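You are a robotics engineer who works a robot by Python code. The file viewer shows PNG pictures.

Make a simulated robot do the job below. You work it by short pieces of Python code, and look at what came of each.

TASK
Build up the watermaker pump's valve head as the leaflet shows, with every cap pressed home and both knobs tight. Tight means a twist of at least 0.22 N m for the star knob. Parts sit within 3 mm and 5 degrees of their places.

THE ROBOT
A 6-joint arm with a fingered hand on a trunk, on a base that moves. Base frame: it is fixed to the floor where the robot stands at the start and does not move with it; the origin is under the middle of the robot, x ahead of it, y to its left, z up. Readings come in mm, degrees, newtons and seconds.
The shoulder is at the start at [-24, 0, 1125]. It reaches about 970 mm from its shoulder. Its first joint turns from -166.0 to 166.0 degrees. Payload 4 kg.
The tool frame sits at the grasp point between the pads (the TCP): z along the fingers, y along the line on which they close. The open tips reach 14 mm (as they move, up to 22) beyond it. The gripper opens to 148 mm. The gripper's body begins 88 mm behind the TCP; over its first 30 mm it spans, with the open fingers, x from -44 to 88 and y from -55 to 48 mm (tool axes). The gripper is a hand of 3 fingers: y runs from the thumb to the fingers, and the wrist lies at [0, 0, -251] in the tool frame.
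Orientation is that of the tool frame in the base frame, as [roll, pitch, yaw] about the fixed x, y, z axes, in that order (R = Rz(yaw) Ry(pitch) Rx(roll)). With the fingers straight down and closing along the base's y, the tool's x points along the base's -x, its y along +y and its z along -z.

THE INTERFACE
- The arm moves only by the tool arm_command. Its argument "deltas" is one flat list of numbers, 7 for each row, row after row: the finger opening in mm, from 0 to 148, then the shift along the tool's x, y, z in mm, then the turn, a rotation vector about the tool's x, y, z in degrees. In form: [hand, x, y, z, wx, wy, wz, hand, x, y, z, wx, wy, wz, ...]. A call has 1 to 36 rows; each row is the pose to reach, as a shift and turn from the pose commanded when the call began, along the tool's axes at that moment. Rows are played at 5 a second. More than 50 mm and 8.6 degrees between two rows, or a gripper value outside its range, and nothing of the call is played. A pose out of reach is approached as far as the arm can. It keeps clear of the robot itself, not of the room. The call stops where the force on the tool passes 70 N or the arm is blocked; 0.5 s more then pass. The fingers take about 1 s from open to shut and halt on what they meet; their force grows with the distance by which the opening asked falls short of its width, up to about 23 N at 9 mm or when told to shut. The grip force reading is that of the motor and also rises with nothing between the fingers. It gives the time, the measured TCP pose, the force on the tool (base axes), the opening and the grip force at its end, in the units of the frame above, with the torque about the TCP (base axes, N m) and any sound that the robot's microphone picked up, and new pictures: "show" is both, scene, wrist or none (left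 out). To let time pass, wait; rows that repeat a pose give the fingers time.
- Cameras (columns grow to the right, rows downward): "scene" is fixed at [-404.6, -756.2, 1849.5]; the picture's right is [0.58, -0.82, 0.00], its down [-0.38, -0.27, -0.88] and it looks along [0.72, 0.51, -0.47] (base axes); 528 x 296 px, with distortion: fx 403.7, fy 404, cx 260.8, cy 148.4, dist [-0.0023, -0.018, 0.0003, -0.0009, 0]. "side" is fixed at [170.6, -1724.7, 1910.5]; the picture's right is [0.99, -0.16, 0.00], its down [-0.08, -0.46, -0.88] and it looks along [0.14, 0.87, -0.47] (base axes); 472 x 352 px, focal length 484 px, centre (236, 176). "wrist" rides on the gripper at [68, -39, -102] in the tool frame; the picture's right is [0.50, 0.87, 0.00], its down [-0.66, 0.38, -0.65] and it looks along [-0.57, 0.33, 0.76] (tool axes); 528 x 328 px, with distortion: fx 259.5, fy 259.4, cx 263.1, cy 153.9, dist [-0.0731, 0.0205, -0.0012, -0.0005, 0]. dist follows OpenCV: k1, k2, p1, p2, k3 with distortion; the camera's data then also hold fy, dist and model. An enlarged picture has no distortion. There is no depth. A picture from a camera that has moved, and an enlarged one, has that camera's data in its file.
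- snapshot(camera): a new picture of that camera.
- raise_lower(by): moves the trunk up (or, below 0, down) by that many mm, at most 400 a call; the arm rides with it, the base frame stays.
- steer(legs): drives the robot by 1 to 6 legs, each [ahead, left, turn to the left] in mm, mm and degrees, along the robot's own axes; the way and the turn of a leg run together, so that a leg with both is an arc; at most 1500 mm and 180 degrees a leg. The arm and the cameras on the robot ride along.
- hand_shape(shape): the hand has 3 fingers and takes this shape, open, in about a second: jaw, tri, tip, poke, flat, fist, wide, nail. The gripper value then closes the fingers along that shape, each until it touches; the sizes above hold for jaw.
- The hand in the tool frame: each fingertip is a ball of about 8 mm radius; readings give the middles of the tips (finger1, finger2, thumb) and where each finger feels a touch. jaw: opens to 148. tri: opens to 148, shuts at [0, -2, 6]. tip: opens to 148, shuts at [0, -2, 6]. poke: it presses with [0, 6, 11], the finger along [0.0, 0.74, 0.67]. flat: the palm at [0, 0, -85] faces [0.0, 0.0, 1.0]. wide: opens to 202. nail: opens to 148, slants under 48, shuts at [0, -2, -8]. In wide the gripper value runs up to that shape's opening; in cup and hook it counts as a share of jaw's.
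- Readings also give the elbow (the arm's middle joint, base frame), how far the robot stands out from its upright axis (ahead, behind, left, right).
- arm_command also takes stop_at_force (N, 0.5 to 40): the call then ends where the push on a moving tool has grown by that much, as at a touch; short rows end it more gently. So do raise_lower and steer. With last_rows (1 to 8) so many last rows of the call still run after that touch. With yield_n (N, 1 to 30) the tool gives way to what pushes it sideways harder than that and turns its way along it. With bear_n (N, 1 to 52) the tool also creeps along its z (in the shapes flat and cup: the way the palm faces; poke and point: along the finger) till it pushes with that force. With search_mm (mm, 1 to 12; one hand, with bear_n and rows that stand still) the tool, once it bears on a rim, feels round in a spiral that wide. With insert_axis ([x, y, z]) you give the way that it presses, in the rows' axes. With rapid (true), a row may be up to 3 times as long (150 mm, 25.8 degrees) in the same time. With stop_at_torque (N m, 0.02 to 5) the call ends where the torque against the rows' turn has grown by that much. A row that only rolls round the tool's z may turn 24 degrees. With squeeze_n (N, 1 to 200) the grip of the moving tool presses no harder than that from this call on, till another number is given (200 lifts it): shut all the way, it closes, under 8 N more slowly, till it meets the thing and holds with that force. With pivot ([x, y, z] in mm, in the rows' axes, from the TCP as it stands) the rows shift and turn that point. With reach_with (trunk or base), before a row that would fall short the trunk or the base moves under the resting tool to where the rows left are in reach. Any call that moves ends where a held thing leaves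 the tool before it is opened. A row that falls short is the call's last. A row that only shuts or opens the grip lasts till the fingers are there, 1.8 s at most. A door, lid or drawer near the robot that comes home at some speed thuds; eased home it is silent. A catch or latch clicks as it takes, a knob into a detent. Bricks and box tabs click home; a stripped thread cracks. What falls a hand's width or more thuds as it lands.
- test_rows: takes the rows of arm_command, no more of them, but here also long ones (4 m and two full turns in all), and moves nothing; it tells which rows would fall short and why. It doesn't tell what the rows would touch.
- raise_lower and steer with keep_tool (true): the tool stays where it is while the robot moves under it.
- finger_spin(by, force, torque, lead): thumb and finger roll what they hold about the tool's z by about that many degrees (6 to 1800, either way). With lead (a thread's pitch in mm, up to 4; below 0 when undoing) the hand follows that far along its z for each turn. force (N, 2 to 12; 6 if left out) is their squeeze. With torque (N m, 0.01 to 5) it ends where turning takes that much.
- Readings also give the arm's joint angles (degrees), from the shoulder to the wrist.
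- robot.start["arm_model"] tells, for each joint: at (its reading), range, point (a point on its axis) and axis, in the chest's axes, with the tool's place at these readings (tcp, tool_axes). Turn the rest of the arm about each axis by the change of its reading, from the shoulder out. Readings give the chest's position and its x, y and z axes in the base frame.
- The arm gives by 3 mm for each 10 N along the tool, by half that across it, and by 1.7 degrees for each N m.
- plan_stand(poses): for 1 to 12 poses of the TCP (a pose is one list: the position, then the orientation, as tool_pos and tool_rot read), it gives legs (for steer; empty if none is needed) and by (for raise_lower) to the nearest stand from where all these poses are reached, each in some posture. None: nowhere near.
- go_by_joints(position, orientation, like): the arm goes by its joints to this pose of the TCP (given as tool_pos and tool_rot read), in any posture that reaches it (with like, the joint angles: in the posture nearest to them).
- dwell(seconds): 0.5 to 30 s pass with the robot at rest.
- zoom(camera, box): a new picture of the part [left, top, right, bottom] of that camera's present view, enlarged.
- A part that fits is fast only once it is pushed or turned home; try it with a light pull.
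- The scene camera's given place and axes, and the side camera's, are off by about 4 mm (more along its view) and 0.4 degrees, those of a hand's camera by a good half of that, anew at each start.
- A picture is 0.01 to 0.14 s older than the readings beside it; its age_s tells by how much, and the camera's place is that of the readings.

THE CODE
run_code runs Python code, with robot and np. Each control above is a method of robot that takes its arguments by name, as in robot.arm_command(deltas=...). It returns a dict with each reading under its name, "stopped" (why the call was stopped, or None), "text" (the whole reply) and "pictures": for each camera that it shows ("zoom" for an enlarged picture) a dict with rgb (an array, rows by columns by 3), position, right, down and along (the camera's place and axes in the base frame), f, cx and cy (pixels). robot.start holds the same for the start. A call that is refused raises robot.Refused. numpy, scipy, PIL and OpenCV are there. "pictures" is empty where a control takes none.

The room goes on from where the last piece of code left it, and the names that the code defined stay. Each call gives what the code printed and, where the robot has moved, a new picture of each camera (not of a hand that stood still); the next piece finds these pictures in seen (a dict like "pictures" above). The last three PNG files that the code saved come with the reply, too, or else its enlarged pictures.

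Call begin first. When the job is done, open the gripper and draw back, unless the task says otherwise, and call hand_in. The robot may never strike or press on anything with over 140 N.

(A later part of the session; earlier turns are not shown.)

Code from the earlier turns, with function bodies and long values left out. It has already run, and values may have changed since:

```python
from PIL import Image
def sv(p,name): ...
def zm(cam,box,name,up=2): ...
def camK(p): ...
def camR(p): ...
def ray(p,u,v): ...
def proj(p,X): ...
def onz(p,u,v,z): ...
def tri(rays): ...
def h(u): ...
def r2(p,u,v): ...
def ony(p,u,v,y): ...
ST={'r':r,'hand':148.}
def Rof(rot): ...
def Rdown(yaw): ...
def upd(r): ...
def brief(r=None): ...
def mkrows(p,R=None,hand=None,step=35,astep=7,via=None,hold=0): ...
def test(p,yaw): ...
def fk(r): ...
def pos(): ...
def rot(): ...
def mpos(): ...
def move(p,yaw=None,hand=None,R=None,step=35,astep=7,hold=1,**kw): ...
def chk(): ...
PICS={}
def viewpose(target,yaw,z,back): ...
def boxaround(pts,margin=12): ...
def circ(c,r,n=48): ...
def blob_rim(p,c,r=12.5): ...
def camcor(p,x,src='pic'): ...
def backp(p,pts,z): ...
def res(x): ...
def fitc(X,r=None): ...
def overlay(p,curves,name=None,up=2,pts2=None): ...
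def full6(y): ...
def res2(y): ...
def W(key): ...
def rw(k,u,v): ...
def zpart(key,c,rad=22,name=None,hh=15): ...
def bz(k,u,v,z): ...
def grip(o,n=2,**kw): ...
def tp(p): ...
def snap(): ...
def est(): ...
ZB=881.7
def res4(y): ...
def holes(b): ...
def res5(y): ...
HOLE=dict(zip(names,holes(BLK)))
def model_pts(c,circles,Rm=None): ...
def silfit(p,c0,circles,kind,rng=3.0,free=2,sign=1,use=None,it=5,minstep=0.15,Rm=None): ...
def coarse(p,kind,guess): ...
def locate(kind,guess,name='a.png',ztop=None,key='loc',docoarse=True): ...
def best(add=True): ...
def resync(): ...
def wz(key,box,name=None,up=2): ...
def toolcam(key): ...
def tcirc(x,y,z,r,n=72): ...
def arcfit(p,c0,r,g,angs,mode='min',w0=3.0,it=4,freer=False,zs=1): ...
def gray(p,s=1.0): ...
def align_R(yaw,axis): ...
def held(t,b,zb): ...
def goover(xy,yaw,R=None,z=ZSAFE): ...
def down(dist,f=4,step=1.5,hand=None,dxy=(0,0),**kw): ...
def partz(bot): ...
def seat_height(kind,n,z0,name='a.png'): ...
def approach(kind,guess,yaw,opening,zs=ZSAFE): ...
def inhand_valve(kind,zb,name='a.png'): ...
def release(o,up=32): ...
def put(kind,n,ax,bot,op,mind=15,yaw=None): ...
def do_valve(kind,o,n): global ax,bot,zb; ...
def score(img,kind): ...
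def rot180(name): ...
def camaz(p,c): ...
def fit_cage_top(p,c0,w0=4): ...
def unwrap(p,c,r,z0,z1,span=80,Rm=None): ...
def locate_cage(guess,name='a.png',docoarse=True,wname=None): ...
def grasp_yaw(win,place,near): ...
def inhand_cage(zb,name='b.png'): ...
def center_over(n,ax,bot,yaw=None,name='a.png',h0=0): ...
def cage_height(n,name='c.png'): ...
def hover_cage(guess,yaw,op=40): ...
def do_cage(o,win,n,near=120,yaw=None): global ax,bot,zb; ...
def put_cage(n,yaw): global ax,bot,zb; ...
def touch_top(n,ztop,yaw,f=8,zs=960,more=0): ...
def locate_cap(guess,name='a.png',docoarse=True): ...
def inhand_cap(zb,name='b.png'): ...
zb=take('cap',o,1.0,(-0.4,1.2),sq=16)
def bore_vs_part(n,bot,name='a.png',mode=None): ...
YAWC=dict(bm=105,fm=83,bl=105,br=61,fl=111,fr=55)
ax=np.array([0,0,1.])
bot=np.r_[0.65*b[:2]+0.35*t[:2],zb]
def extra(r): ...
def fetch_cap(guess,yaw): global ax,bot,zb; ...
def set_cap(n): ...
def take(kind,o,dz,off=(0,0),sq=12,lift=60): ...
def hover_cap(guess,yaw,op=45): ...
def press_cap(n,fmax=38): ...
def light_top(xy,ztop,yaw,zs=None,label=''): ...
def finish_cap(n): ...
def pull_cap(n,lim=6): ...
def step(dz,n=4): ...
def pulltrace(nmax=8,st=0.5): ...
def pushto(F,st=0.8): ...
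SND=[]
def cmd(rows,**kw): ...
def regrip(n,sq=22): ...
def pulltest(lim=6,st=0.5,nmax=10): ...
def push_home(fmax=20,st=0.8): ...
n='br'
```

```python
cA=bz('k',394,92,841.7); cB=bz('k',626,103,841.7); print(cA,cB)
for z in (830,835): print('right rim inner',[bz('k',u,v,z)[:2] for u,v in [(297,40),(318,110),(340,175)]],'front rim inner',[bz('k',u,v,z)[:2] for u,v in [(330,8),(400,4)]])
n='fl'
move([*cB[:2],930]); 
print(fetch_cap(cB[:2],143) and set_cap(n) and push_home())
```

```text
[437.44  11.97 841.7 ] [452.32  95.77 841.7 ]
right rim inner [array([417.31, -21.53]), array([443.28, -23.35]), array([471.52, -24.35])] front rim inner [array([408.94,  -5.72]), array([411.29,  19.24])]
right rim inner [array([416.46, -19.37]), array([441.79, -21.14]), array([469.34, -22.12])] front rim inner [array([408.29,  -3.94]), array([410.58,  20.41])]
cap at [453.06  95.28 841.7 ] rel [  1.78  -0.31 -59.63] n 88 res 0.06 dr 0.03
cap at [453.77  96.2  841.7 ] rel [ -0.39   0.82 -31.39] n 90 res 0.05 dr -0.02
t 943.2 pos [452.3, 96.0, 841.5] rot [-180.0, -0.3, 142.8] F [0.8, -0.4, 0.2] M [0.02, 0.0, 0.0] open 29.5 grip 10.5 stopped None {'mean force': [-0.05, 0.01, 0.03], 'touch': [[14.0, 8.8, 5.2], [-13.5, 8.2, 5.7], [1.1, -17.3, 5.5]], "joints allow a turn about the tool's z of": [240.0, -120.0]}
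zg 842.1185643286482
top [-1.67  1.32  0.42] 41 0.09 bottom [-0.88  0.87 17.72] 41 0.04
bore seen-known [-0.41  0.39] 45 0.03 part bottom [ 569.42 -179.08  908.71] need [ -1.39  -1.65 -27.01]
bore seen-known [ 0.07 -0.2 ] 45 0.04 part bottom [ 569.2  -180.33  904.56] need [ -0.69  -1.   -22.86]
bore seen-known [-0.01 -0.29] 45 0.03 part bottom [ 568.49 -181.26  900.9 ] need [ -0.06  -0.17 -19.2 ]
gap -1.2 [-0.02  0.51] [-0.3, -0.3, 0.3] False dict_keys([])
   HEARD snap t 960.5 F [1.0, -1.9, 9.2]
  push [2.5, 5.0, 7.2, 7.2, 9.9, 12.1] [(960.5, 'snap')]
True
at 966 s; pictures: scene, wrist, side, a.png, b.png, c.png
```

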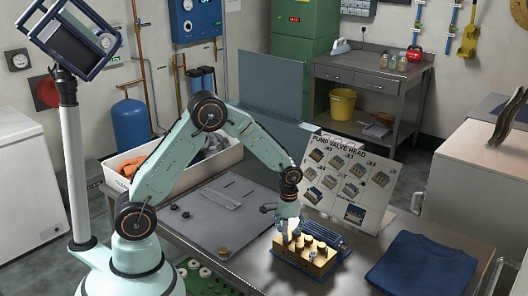

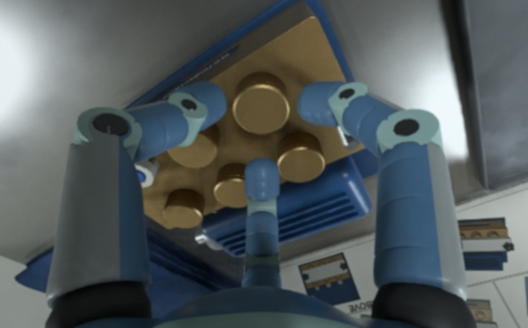

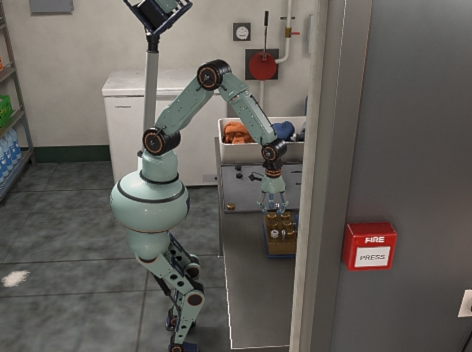

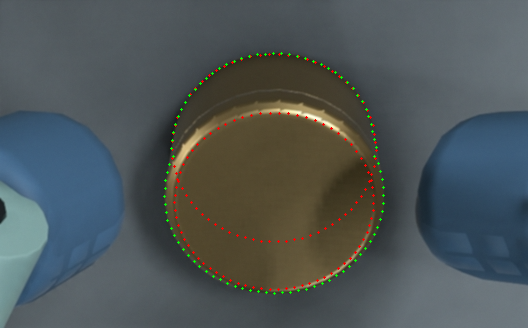

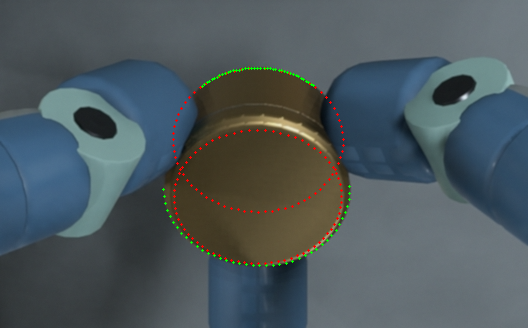

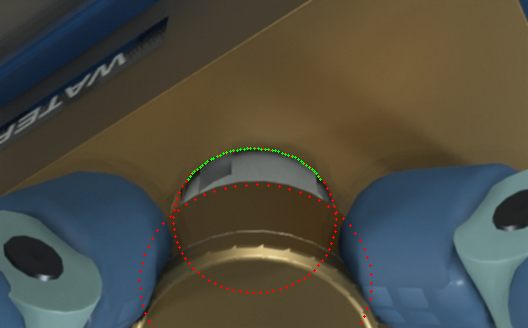

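```python
n='fr'; YAWC['fr']=175
def fetch_cap(guess,yaw,op=45):
    global zb,ax,bot
    o=hover_cap(np.array(guess,float),yaw,op)
    if o is None: return False
    move(pos()+o[1]+[0,0,30],hold=2); o=locate_cap(o[0],'a.png',False)
    zb=take('cap',o,1.5,(-0.2,0.6),sq=16)
    if not zb: return False
    t,b=inhand_cap(zb); ax=np.array([0,0,1.]); bot=np.r_[0.65*b[:2]+0.35*t[:2],zb]
    return np.linalg.norm((t-b)[:2])<1.3 and np.linalg.norm(bot[:2])<5
print(fetch_cap([438.3,12],139,42) and set_cap(n) and push_home())
```

```text
cap at [439.21  11.52 841.7 ] rel [ -0.55   0.03 -60.3 ] n 90 res 0.07 dr 0.01
cap at [439.14  11.41 841.7 ] rel [  1.06  -0.47 -30.84] n 88 res 0.08 dr -0.06
t 975.5 pos [439.5, 9.9, 843.8] rot [179.9, 0.1, 138.9] F [0.2, -0.2, -0.5] M [0.0, -0.04, 0.0] open 27.8 grip 10.9 stopped None {'mean force': [-0.18, -0.22, 0.02], 'touch': [[14.1, 8.9, 5.2], [-14.5, 9.0, 5.1], [-0.1, -16.3, 4.9]], "joints allow a turn about the tool's z of": [270.0, -80.0]}
zg 843.722914953835
top [-0.73  2.11  2.02] 41 0.15 bottom [-0.17  1.52 19.32] 41 0.03
bore seen-known [-1.05  0.11] 45 0.04 part bottom [ 553.   -294.31  907.87] need [  0.43   2.16 -26.17]
bore seen-known [-0.93 -0.09] 45 0.04 part bottom [ 553.48 -292.41  904.77] need [  0.07   0.06 -23.07]
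bore seen-known [-0.58  0.41] 45 0.03 part bottom [ 554.25 -290.69  900.39] need [ -0.35  -1.16 -18.69]
bore seen-known [-0.59  0.29] 45 0.03 part bottom [ 553.32 -291.46  900.36] need [  0.56  -0.51 -18.66]
bore seen-known [-0.47  0.16] 45 0.04 part bottom [ 553.78 -292.17  898.72] need [  0.22   0.07 -17.02]
gap -1.0 [-1.05  0.95] [0.3, 0.1, -0.5] False dict_keys([])
   HEARD snap t 997.8 F [3.0, -1.6, 8.5]
  push [2.2, 4.7, 5.0, 6.7, 6.6, 8.7, 8.9] [(997.8, 'snap')]
True
at 1004 s; pictures: scene, wrist, side, a.png, b.png, c.png
```

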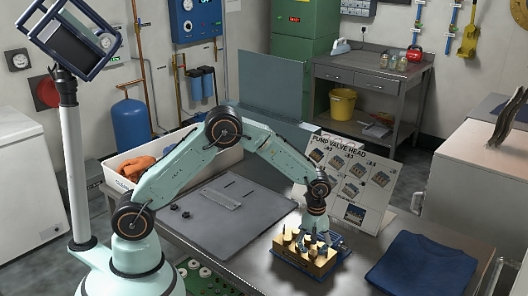

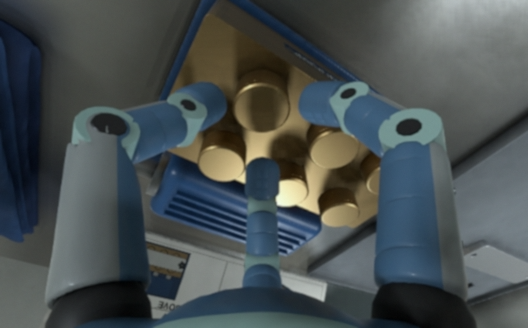

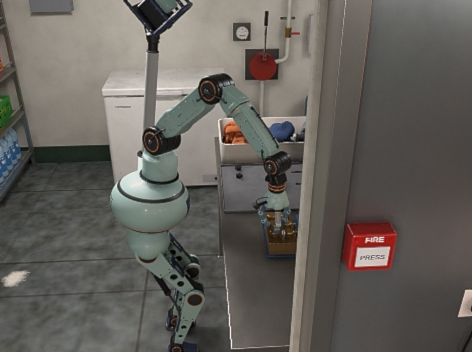

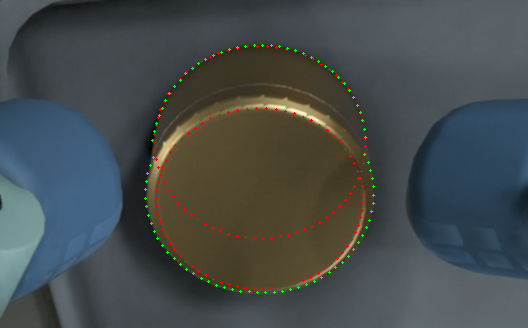

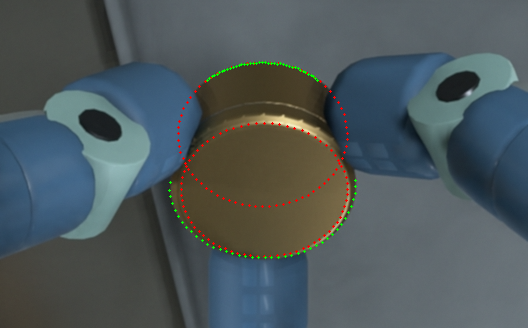

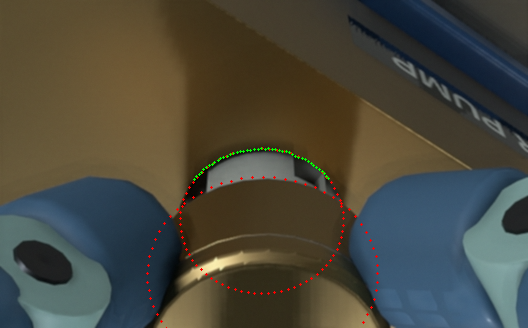

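```python
move([*pos()[:2],950],hold=0); grip(4,n=2,squeeze_n=200)
def final_press(n,yaw):
    goover(HOLE[n],yaw,z=935); resync()
    move([*HOLE[n],ZB+19.4+15+5],yaw,hold=2)
    r=down(10,3,step=1.0); r=cmd([[4,0,0,1.0,0,0,0]]*4); z0=best()[0][2]-ZB-14.9
    r=cmd([[4,0,0,k,0,0,0] for k in (2,4,6,7.5,7.5,7.5,7.5,7.5)]); F=r['mean force']
    print(n,'top %.1f'%z0,'pressed',F)
    cmd([[4,0,0,-k,0,0,0] for k in (4,8,12,18,24)]); resync()
for n,yw in (('fr',150),('fm',130),('fl',118),('bl',90),('bm',85),('br',79)): final_press(n,yw)
move([*pos()[:2],1000]); zm('side',[268,205,302,238],'a.png')
```

```text
fr top 19.4 pressed [-1.37, -2.65, 14.84]
fm top 19.6 pressed [-3.0, -2.1, 15.99]
fl top 19.7 pressed [-1.38, 0.2, 20.3]
bl top 19.6 pressed [-3.91, -0.46, 17.4]
bm top 19.3 pressed [-0.41, 0.35, 18.86]
br top 20.6 pressed [-1.81, -0.38, 15.91]
at 1058 s; pictures: scene, wrist, side, a.png
```

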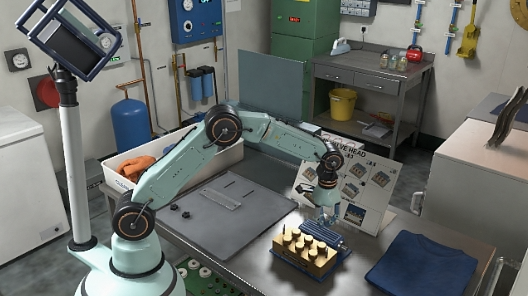

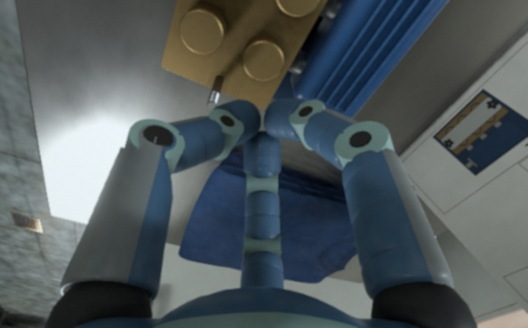

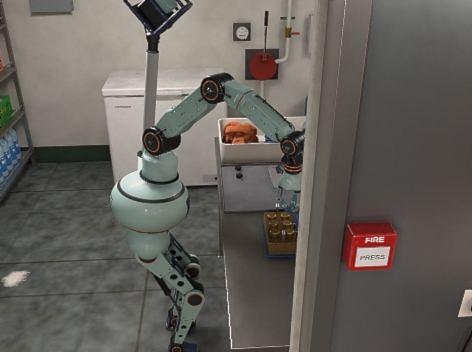

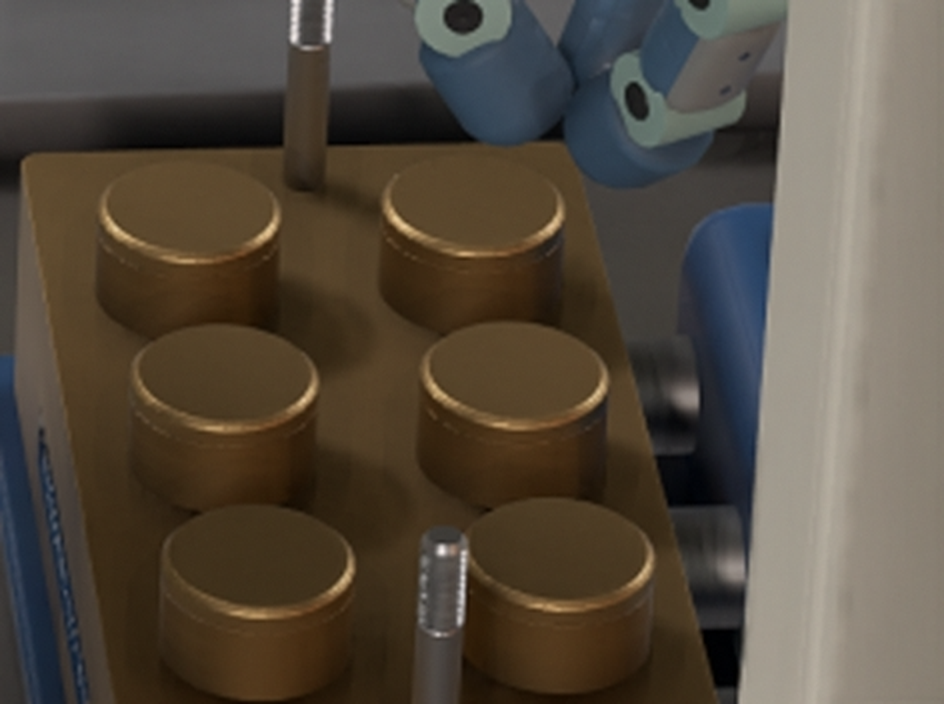

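```python
grip(148,n=1)
STUD0={'L':np.array([598.9,-147.7,928]),'R':np.array([575.7,-332.2,928])}
ims=[]
for k,(xy,yw) in enumerate([([565,-240],143),([610,-240],-37)]):
    move([*xy,1010],yw,hold=2)
    for s in 'LR':
        p=zpart('st%s%d'%(s,k),STUD0[s]-[0,0,18],rad=10,hh=30)
        ims.append(overlay(W('st%s%d'%(s,k)),[circ(STUD0[s],4,24),circ([*STUD0[s][:2],ZB],4,24)],up=1))
Image.fromarray(np.vstack([np.hstack(ims[:2]),np.hstack(ims[2:])])).save('a.png')
```

```text
Traceback (most recent call last):
  File "code91", line 8, in <module>
    p=zpart('st%s%d'%(s,k),STUD0[s]-[0,0,18],rad=10,hh=30)
  File "code18", line 11, in zpart
    return wz(key,[max(0,lo[0]),max(0,lo[1]),min(528,hi[0]),min(328,hi[1])],name)
  File "code30", line 20, in wz
    p=robot.zoom(camera='wrist',box=[int(round(b)) for b in box])['pictures']['zoom'] if box is not None else snap()
      ~~~~~~~~~~^^^^^^^^^^^^^^^^^^^^^^^^^^^^^^^^^^^^^^^^^^^^^^^^^
Refused: -63 is not a number from 0 to 328
at 1065 s; pictures: scene, wrist, side, 1566_zoom.png, 1569_zoom.png, 1573_zoom.png
```

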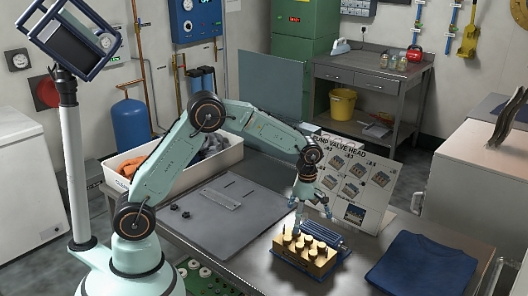

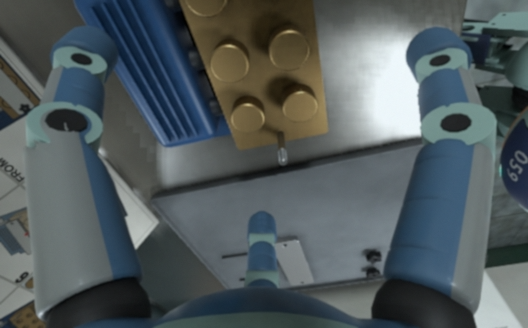

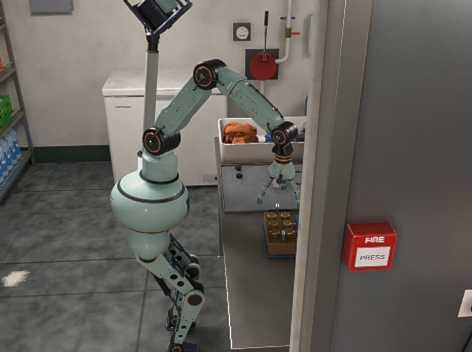

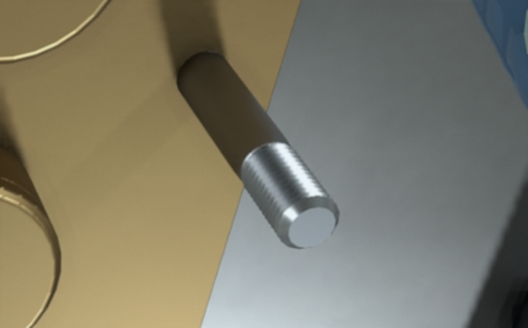

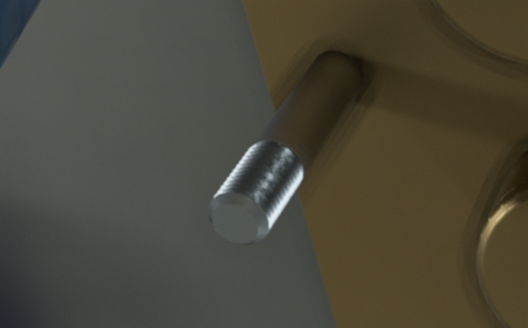

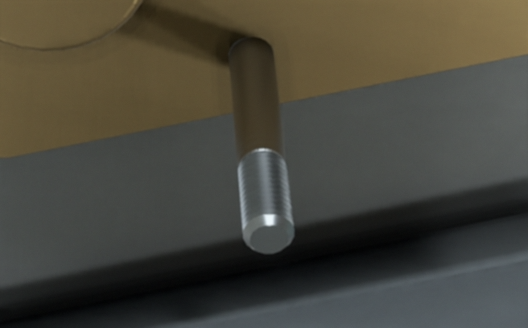

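```python
print(ST['r']['text']); resync()
r=cmd([[148,0,0,0,0,0,5]]*3); chk(); brief()
```

```text
time_s: 1065.3
tool_pos: [584.4, -238.6, 1011.8]
tool_rot: [-179.8, -0.7, -141.3]
ft_force: [0.6, 0.7, -0.6]
moment: [0.0, -0.01, -0.03]
opening: 147.7
grip_force: 0.1
shape: tip
fingertips: [[71.0, 41.2, 5.9], [-71.3, 42.4, 6.1], [0.3, -81.8, 5.8]]
joint angles: [41.0, 26.6, 0.0, 91.2, 5.1, 56.6, -172.4]
elbow: [361.5, -22.4, 1419.9]
out of reach, approached as far as the arm can: row 13 (row 13: joint 6 at its end (1 is at the shoulder); short by 1.0 mm and 7.0 degrees)
joints allow a turn about the tool's z of: [340.0, 0.0]
trunk travel left (down, up): [-275.0, 42.0]
robot x, y, heading: [196.0, 109.1, 0.1]
stands out: [455.0, 278.0, 353.0, 449.0]
chest position: [140.0, 108.6, 1129.8]
chest axes: [[0.9912, 0.0014, -0.1322], [-0.0014, 1.0, 0.0001], [0.1322, 0.0001, 0.9912]]
cmd [ 585.46 -237.88 1011.44] meas-cmd [-1.06 -0.72  0.26] fk-cmd [ 0.27 -0.05 -0.5 ] rot m [ 0.05  0.05 -0.32] rot fk [ 0.12  0.04 -0.35] F [-0.3, 0.5, 1.0]
t 1066.0 pos [584.4, -238.6, 1011.7] rot [-179.9, -0.7, -146.5] F [-0.3, 0.5, 1.0] M [0.01, 0.03, 0.0] open 147.7 grip 0.0 stopped None {'mean force': [-0.22, 0.45, 0.48], "joints allow a turn about the tool's z of": [340.0, 0.0]}
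at 1066 s; pictures: scene, wrist, side
```

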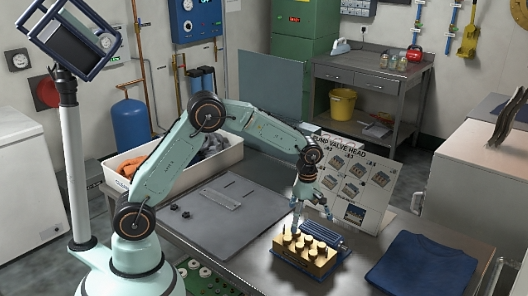

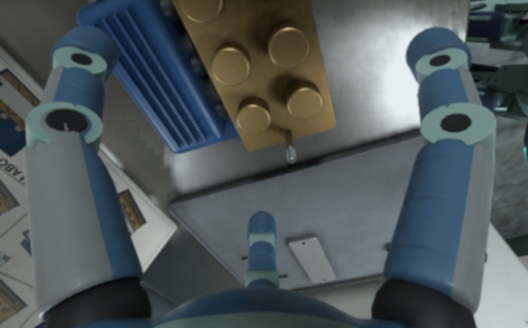

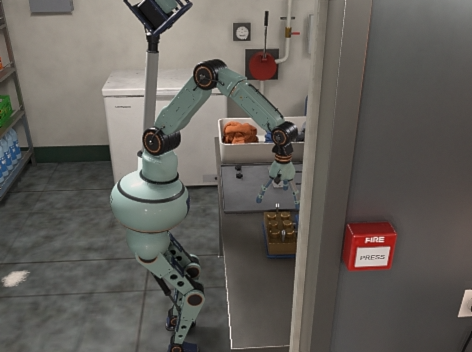

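```python
_cmd2=cmd
def cmd(rows,**kw):
    r=_cmd2(rows,**kw)
    if 'out of reach' in r['text']: print('   SHORT:',[l for l in r['text'].split('\n') if 'out of reach' in l]); resync(); r['stopped']=r['stopped'] or 'short'
    return r
move([585,-240,1010],100); ims=[]
for k,(xy,yw) in ((2,([600,-150],40)),(3,([615,-240],-37)),(4,([570,-290],70))):
    move([*xy,1010],yw,hold=2)
    for s in {2:'L',3:'LR',4:'R'}[k]:
        p=zpart('st%s%d'%(s,k),STUD0[s]-[0,0,18],rad=10,hh=30)
        ims.append(overlay(W('st%s%d'%(s,k)),[circ(STUD0[s],4,24),circ([*STUD0[s][:2],ZB],4,24)],up=1))
Image.fromarray(np.vstack([np.hstack(ims[:2]),np.hstack(ims[2:])])).save('a.png')
```

```text
at 1080 s; pictures: scene, wrist, side, a.png
```

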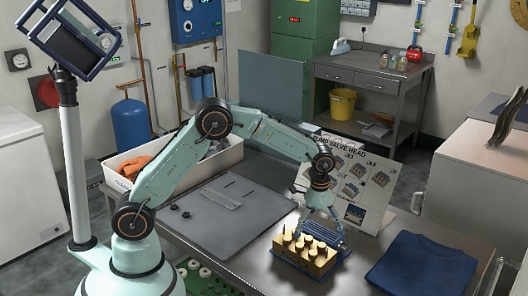

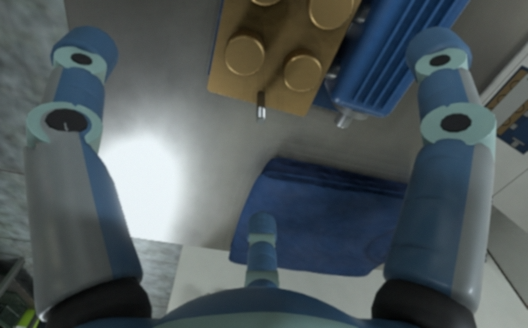

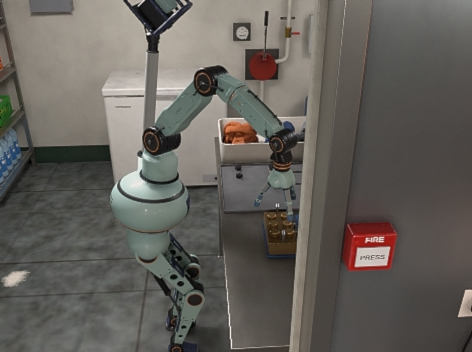

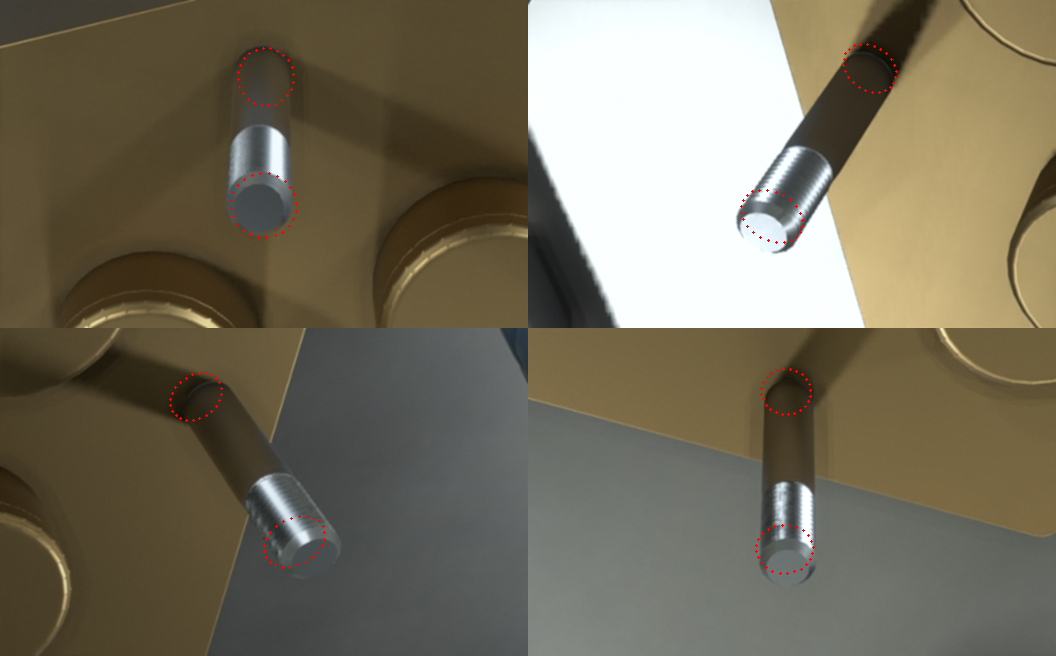

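```python
def r1(k,u,v): return ray(W(k),u,v)
SL=tri([r1('stL0',311,227),r1('stL1',268,238),r1('stL2',259,208),r1('stL3',764-528,232)]); SR=tri([r1('stR0',238,218),r1('stR3',313,558-328),r1('stR4',787-528,567-328)])
print(SL,SR,np.linalg.norm(SL[0]-SR[0]),(SL[0]+SR[0])/2)
move([600,0,1010],120); move([660,245,945],143,hold=2); wz('P',None,'a.png')
PH=[np.array([685,151.5,836]),np.array([704,336,836])]
ims=[]
for i in (0,1):
    zpart('P%d'%i,PH[i],rad=36,hh=3); ims.append(np.asarray(PICS['P%d'%i]['rgb']))
Image.fromarray(np.vstack(ims).astype(np.uint8)).resize((1056,1312),Image.LANCZOS).save('b.png')
```

```text
(array([ 598.64, -146.73,  931.49]), [0.42, 0.28, 0.28, 0.87]) (array([ 575.52, -332.68,  931.3 ]), [1.26, 1.03, 0.72]) 187.3798620340917 [ 587.08 -239.71  931.39]
at 1085 s; pictures: scene, wrist, side, a.png, b.png
```

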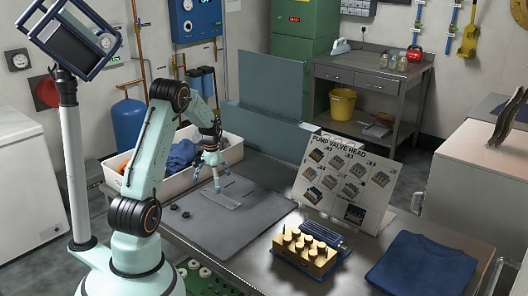

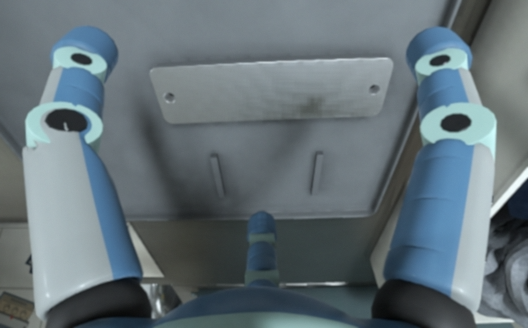

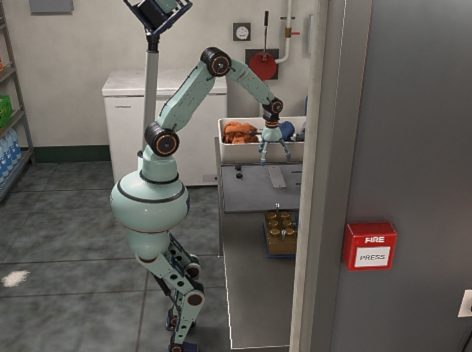

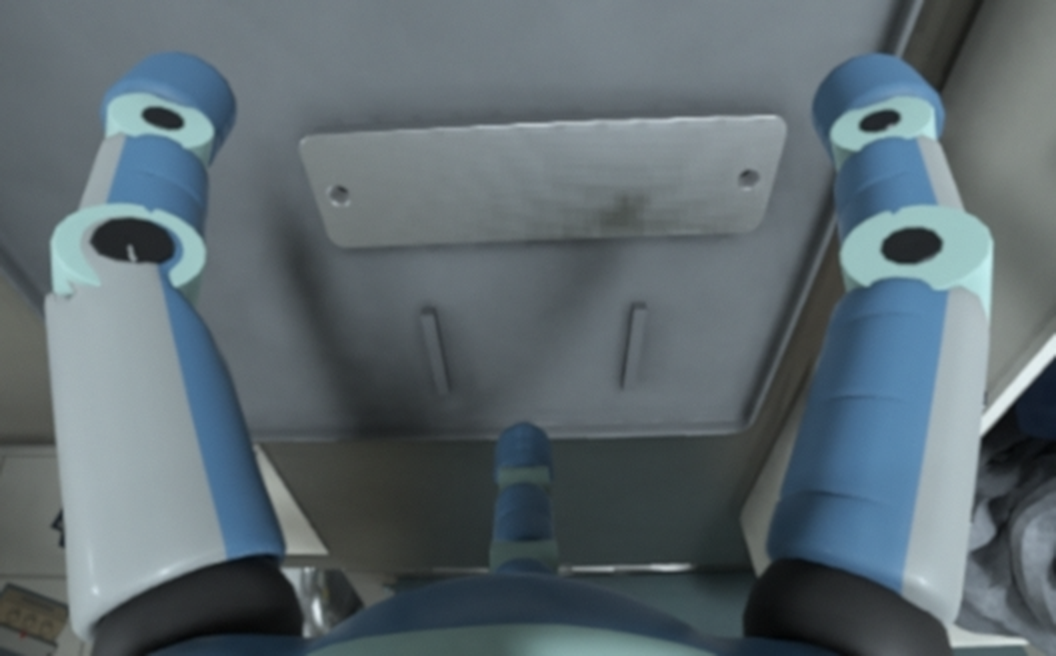

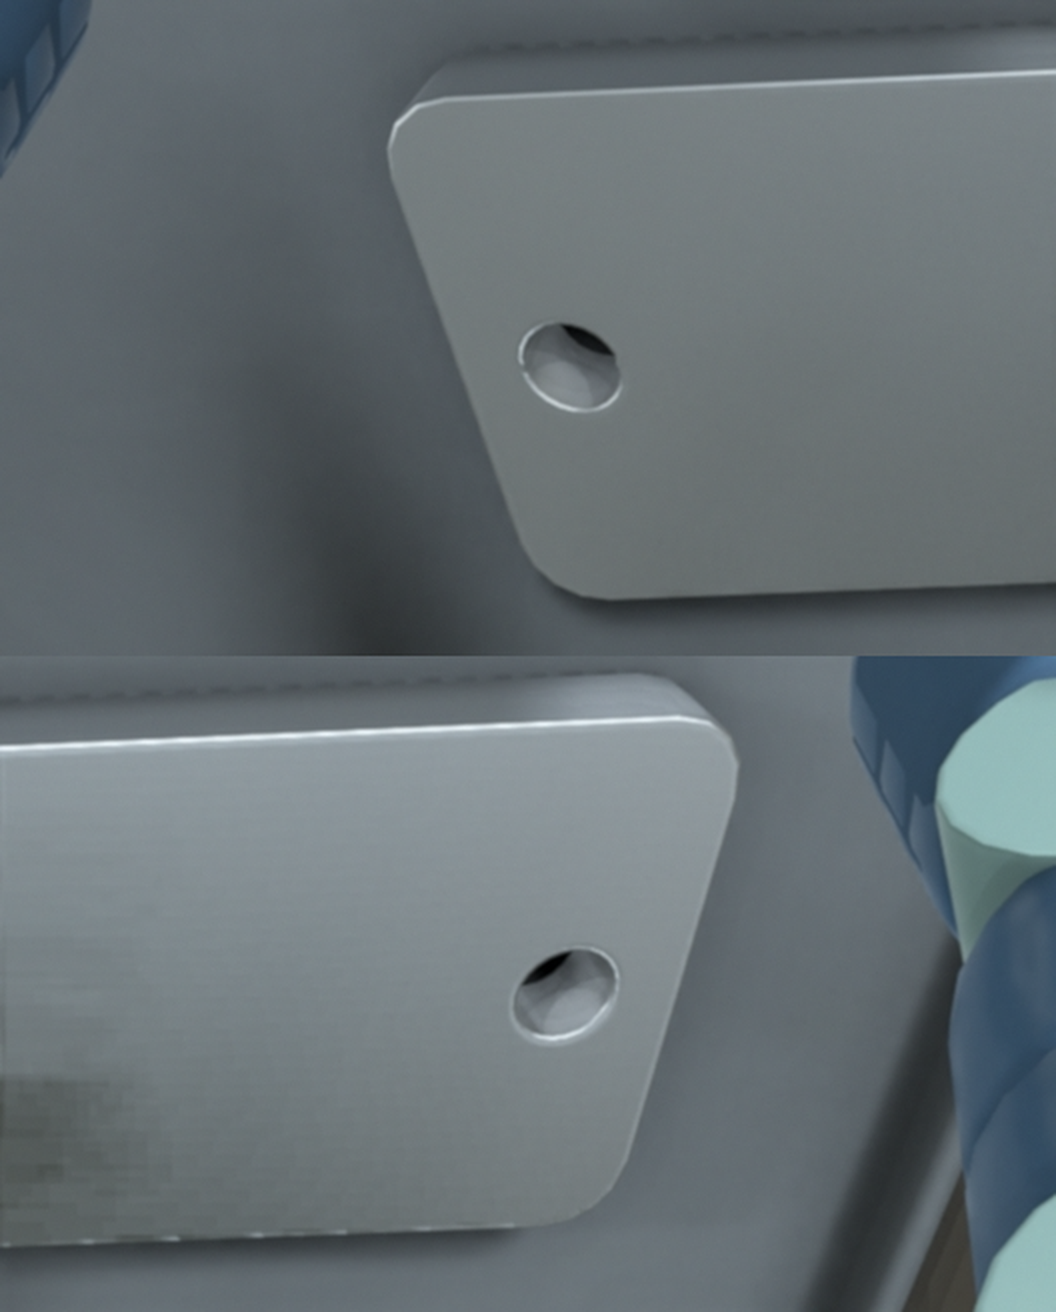

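```python
for z in (832,834,836):
    a=bz('P0',571,366,z); b_=bz('P1',565,996-656,z); u=(b_-a)/np.linalg.norm(b_-a); v=np.array([u[1],-u[0],0])
    print(z,a,b_,'sep %.1f'%np.linalg.norm(a-b_),'az %.2f'%np.degrees(np.arctan2(u[1],u[0])),'near %.1f far %.1f'%((bz('P0',700,88,z)-a)@v,(bz('P0',800,592,z)-a)@v),'hole d %.1f'%np.linalg.norm(bz('P0',519,355,z)-bz('P0',623,378,z)))
for zz in (822,824,826): print(zz,(bz('P0',700,41,zz)-a)@v)
PC=(a+b_)/2
grip(4,n=2); move([*PC[:2],880],143); resync()
light_top(PC[:2],835,143,label='plate (rel ZB)'); light_top(PC[:2]+[-58,5],824.4,143,zs=870,label='tray (rel ZB)')
```

```text
832 [688.71 152.12 832.  ] [705.08 343.3  832.  ] sep 191.9 az 85.11 near -29.2 far 29.5 hole d 10.7
834 [687.73 153.07 834.  ] [703.95 342.49 834.  ] sep 190.1 az 85.11 near -28.9 far 29.2 hole d 10.6
836 [686.75 154.02 836.  ] [702.82 341.68 836.  ] sep 188.3 az 85.11 near -28.6 far 28.9 hole d 10.5
822 -27.861519446967403
824 -28.60887863838873
826 -29.356237829810173
plate (rel ZB) top [-44.78 -45.55] tips [5.5, 6.0, 6.0] 5.9 F [-0.22, 0.3, 3.14]
tray (rel ZB) top [-57.43 -57.43] tips [6.0, 6.0, 5.9] 4.0 F [-0.61, -1.29, 2.51]
at 1105 s; pictures: scene, wrist, side
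```

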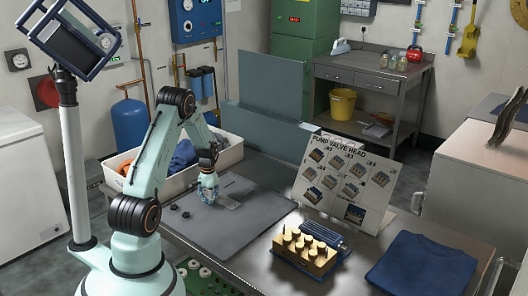

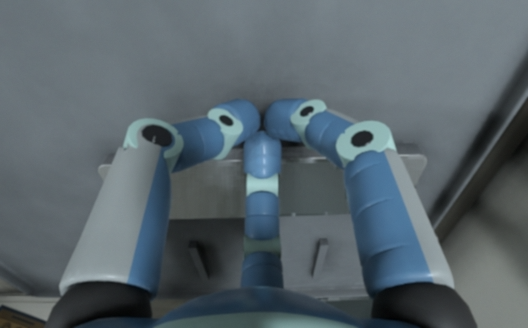

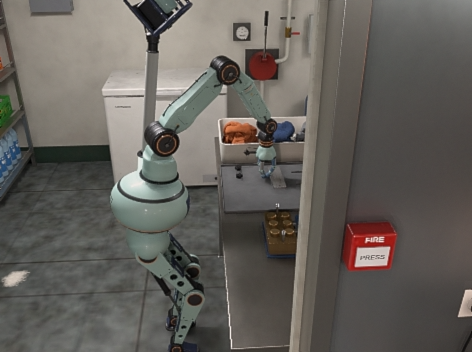

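```python
PC=np.array([694.75,247.9]); PAZ=85.1
move([*pos()[:2],890]); R=Rdown(PAZ); tgt=PC+12.2*R[:2,1]
move([*tgt,890],PAZ); grip(104,n=2); resync(); move([*tgt,858],PAZ,hold=2)
T=best()[0]; print(T[:2]-tgt)
r=down(24,3,step=2,dxy=tgt-T[:2]); brief(); print(best()[0],r['fingertips'])
wz('P',None,'a.png')
```

```text
[ 0.16 -0.72]
t 1113.5 pos [707.4, 245.8, 838.1] rot [180.0, 0.0, 85.1] F [1.3, -0.4, 0.6] M [0.06, -0.07, 0.0] open 104.8 grip 0.0 stopped stopped in row 12: the force on the tool changed by as much as was asked; the commanded pose now lies on the row's line, as far along as the tool got {'touch': [[56.3, 28.8, 15.5], None, None], "joints allow a turn about the tool's z of": [150.0, -190.0], 'stopped in row 12': "the force on the tool changed by as much as was asked; the commanded pose now lies on the row's line, as far along as the tool got"}
[707.58 247.15 838.62] [[52.1, 30.3, 6.1], [-51.9, 29.6, 5.8], [-0.1, -59.4, 5.4]]
at 1114 s; pictures: scene, wrist, side, a.png
```

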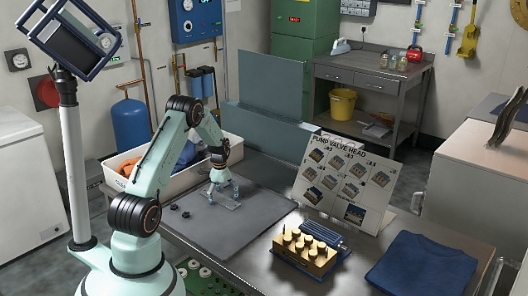

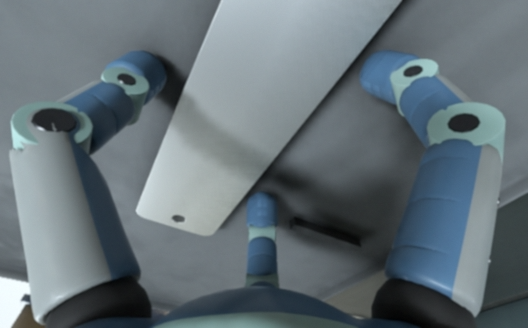

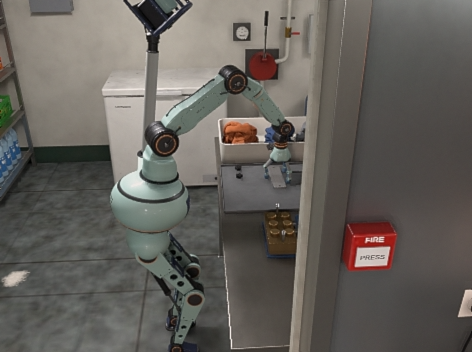

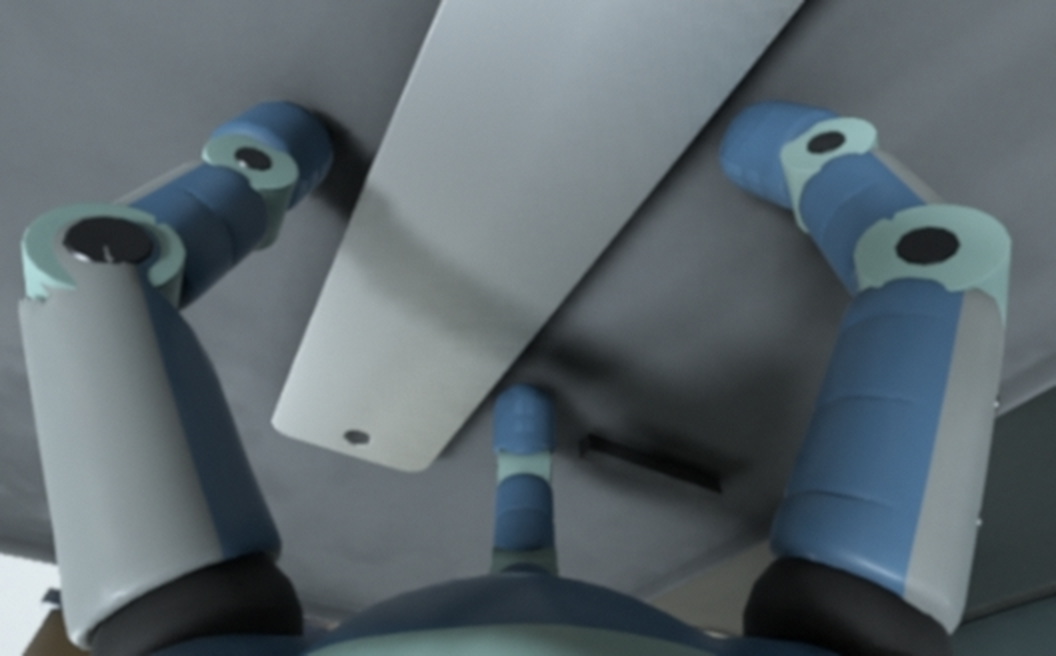

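```python
move(pos()+[0,0,0.7],hold=2)
r=grip(88,n=2); brief()
r=grip(0,n=3,squeeze_n=200); r=grip(0,n=5); brief(); print(r['fingertips']); zg=best()[0][2]; print(zg)
for i in range(3):
    r=cmd([[0,0,0,-1.5,0,0,0]]+[[0,0,0,-3,0,0,0]]*5); print(best()[0][2],r['mean force'],r['moment'],r['opening'],r.get('touch'),r['stopped'])
wz('P',None,'a.png')
```

```text
t 1116.1 pos [707.5, 245.7, 838.2] rot [180.0, 0.1, 85.1] F [-0.3, 0.3, 0.1] M [0.01, 0.0, 0.0] open 88.4 grip 0.2 stopped None {'mean force': [-0.04, 0.09, 0.31], "joints allow a turn about the tool's z of": [150.0, -190.0]}
t 1119.1 pos [707.9, 246.5, 840.1] rot [-179.8, 0.1, 85.1] F [2.0, -0.2, 0.5] M [0.01, 0.06, 0.0] open 63.7 grip 22.8 stopped None {'mean force': [1.7, -0.46, 0.21], 'touch': [[18.2, 11.0, 2.3], [-15.7, 10.2, 3.5], [0.5, -47.2, 5.9]], "joints allow a turn about the tool's z of": [150.0, -190.0]}
[[18.1, 15.7, 2.7], [-15.5, 15.4, 3.4], [0.5, -51.3, 5.4]]
839.5494389880259
841.7829289975447 [0.13, -0.19, -3.74] [-0.01, -0.09, -0.01] 64.6 [[17.1, 8.9, 2.8], [-16.1, 9.9, 3.8], [0.0, -48.4, 6.2]] None
845.9171456570303 [-0.22, 0.1, -3.7] [0.0, -0.05, 0.0] 64.5 [[18.1, 10.1, 2.8], [-15.5, 10.8, 4.9], [-0.3, -47.7, 5.6]] None
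847.6452011625664 [-0.06, 0.11, -3.96] [-0.02, -0.07, -0.02] 64.6 [[18.1, 10.5, 3.4], [-15.5, 10.0, 4.1], [0.7, -48.0, 5.6]] None
at 1123 s; pictures: scene, wrist, side, a.png
```

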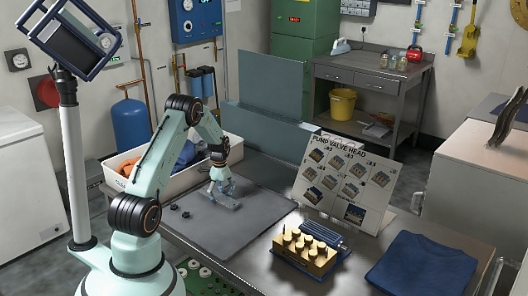

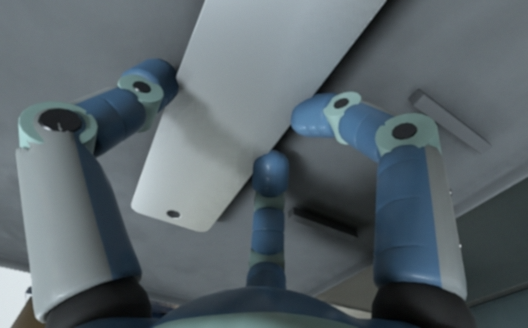

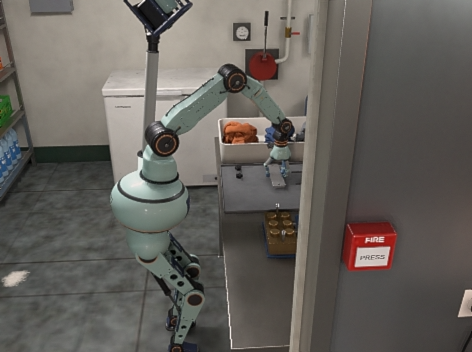

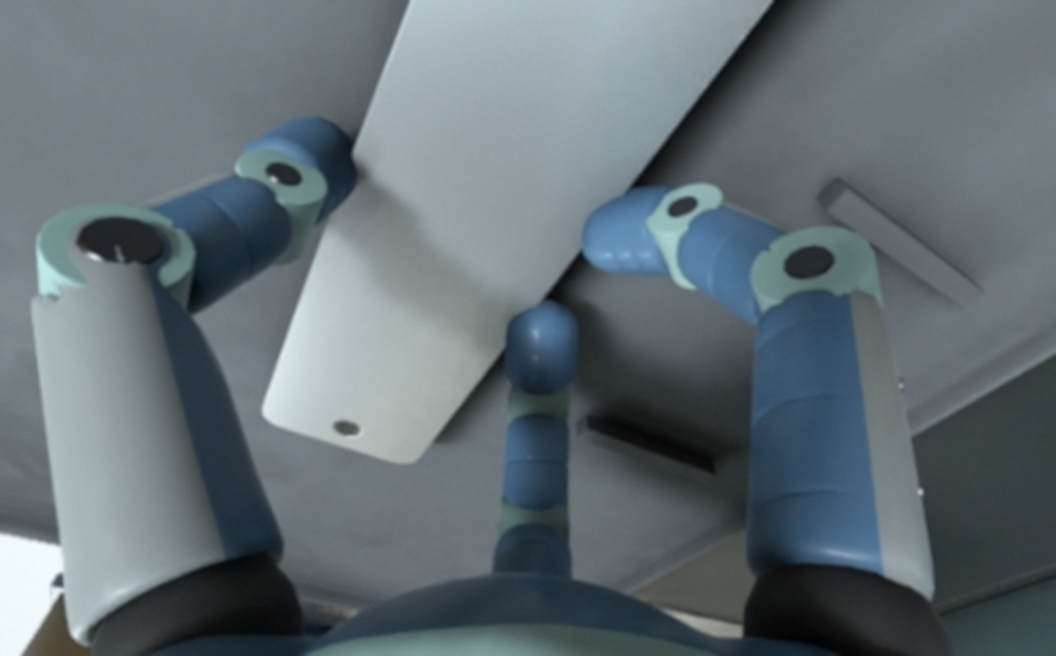

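```python
zm('side',[262,160,298,192],'b.png'); zm('scene',[200,178,250,215],'c.png')
```

```text
at 1123 s; pictures: b.png, c.png
```

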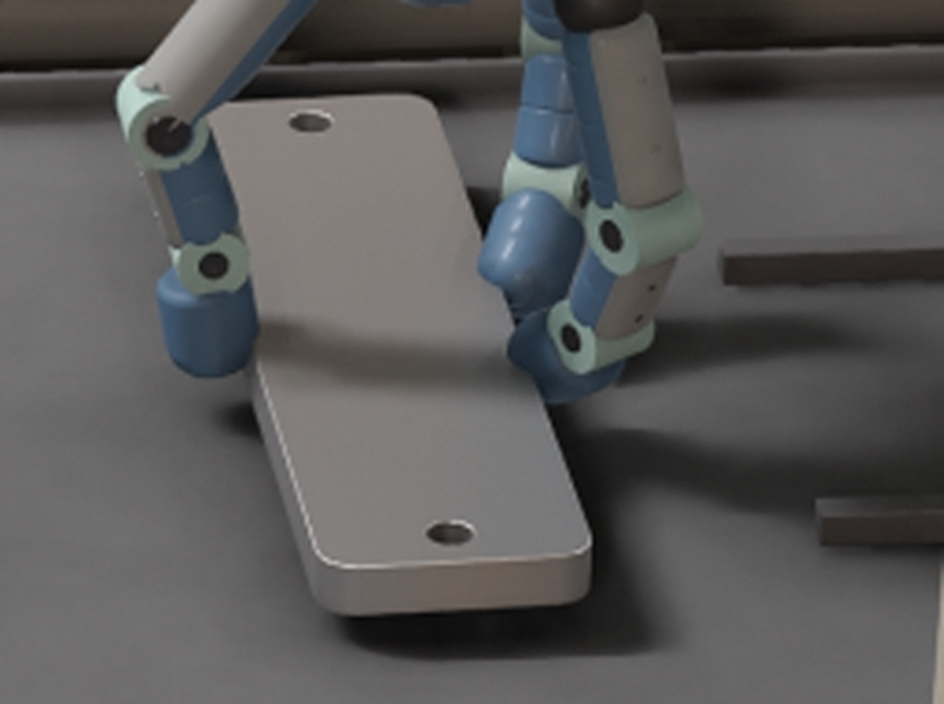

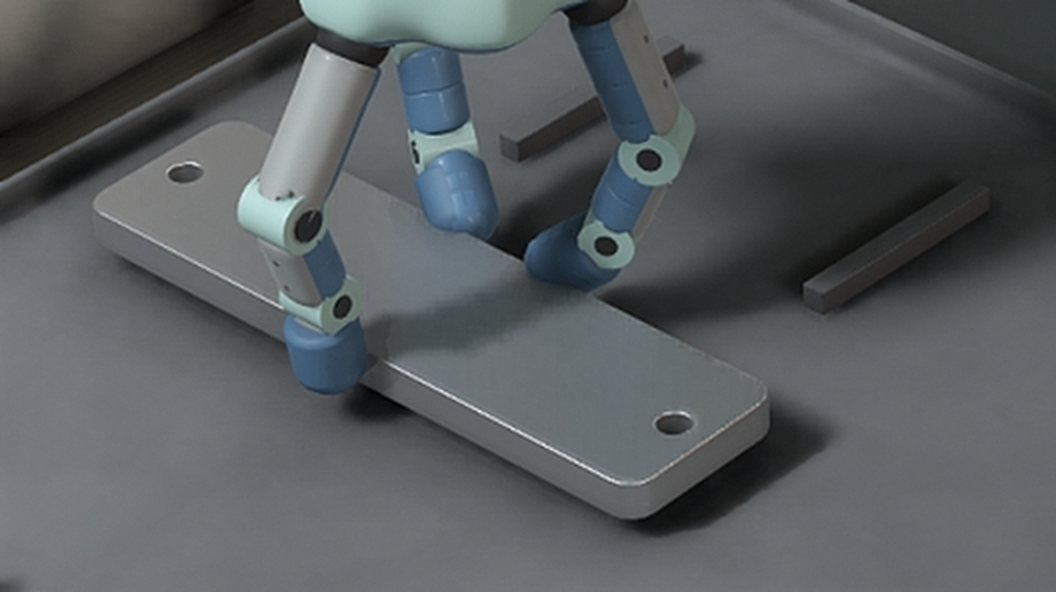

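```python
r=down(11,4.5,step=1.5); brief(); print(best()[0])
r=grip(100,n=3); brief(); print(r['fingertips'])
move(pos()+[0,0,4],hold=2); r=down(8,2.5,step=1); print(best()[0],r.get('touch')); move(pos()+[0,0,0.5],hold=2)
for o_ in (84,78,74,70):
    r=grip(o_,n=4); print(o_,r['opening'],r['grip_force'],r['fingertips'],r.get('touch'),r.get('mean force'))
wz('P',None,'a.png')
```

```text
t 1125.1 pos [705.8, 246.1, 838.7] rot [-179.9, -0.2, 85.1] F [0.8, 0.9, -0.5] M [-0.03, 0.05, -0.02] open 64.5 grip 22.9 stopped None {'touch': [[19.1, 9.8, 4.7], [-15.2, 10.3, 3.2], [0.0, -48.2, 4.9]], "joints allow a turn about the tool's z of": [150.0, -190.0]}
[707.09 246.67 839.67]
t 1127.0 pos [705.7, 245.9, 838.5] rot [-180.0, -0.2, 85.1] F [0.7, -0.5, 1.8] M [-0.1, -0.07, 0.05] open 101.6 grip 0.0 stopped None {'mean force': [0.72, 0.03, 1.3], 'touch': [[51.3, 31.5, 15.4], [-53.0, 33.4, 15.3], None], "joints allow a turn about the tool's z of": [150.0, -190.0]}
[[50.5, 28.1, 6.2], [-52.4, 29.9, 5.7], [0.0, -57.7, 5.9]]
[707.94 247.15 839.2 ] [None, [-52.9, 27.9, 14.9], None]
84 86.0 0.0 [[44.1, 24.7, 6.0], [-43.8, 25.6, 6.6], [-0.2, -51.2, 6.4]] [None, [-46.3, 24.7, 15.6], [0.1, -45.3, 6.5]] [-1.36, 0.17, 0.11]
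78 81.6 0.0 [[42.3, 24.4, 5.9], [-43.9, 24.5, 6.5], [-0.2, -47.2, 5.8]] [None, [-43.3, 28.6, 15.1], [0.2, -42.2, 6.7]] [-1.92, 0.38, 0.16]
74 75.8 6.1 [[37.6, 21.9, 5.9], [-38.1, 23.6, 4.7], [-0.2, -47.2, 5.8]] [[37.5, 15.8, 5.5], [-38.6, 17.7, 6.4], [0.6, -40.9, 6.1]] [-0.41, 0.23, 0.2]
70 72.5 6.3 [[33.9, 20.8, 6.3], [-34.9, 21.7, 6.2], [-0.2, -47.2, 5.8]] [[34.4, 16.1, 5.9], [-35.3, 15.9, 6.6], [-0.2, -41.8, 6.3]] [1.4, 0.02, -0.06]
at 1136 s; pictures: scene, wrist, side, a.png
```

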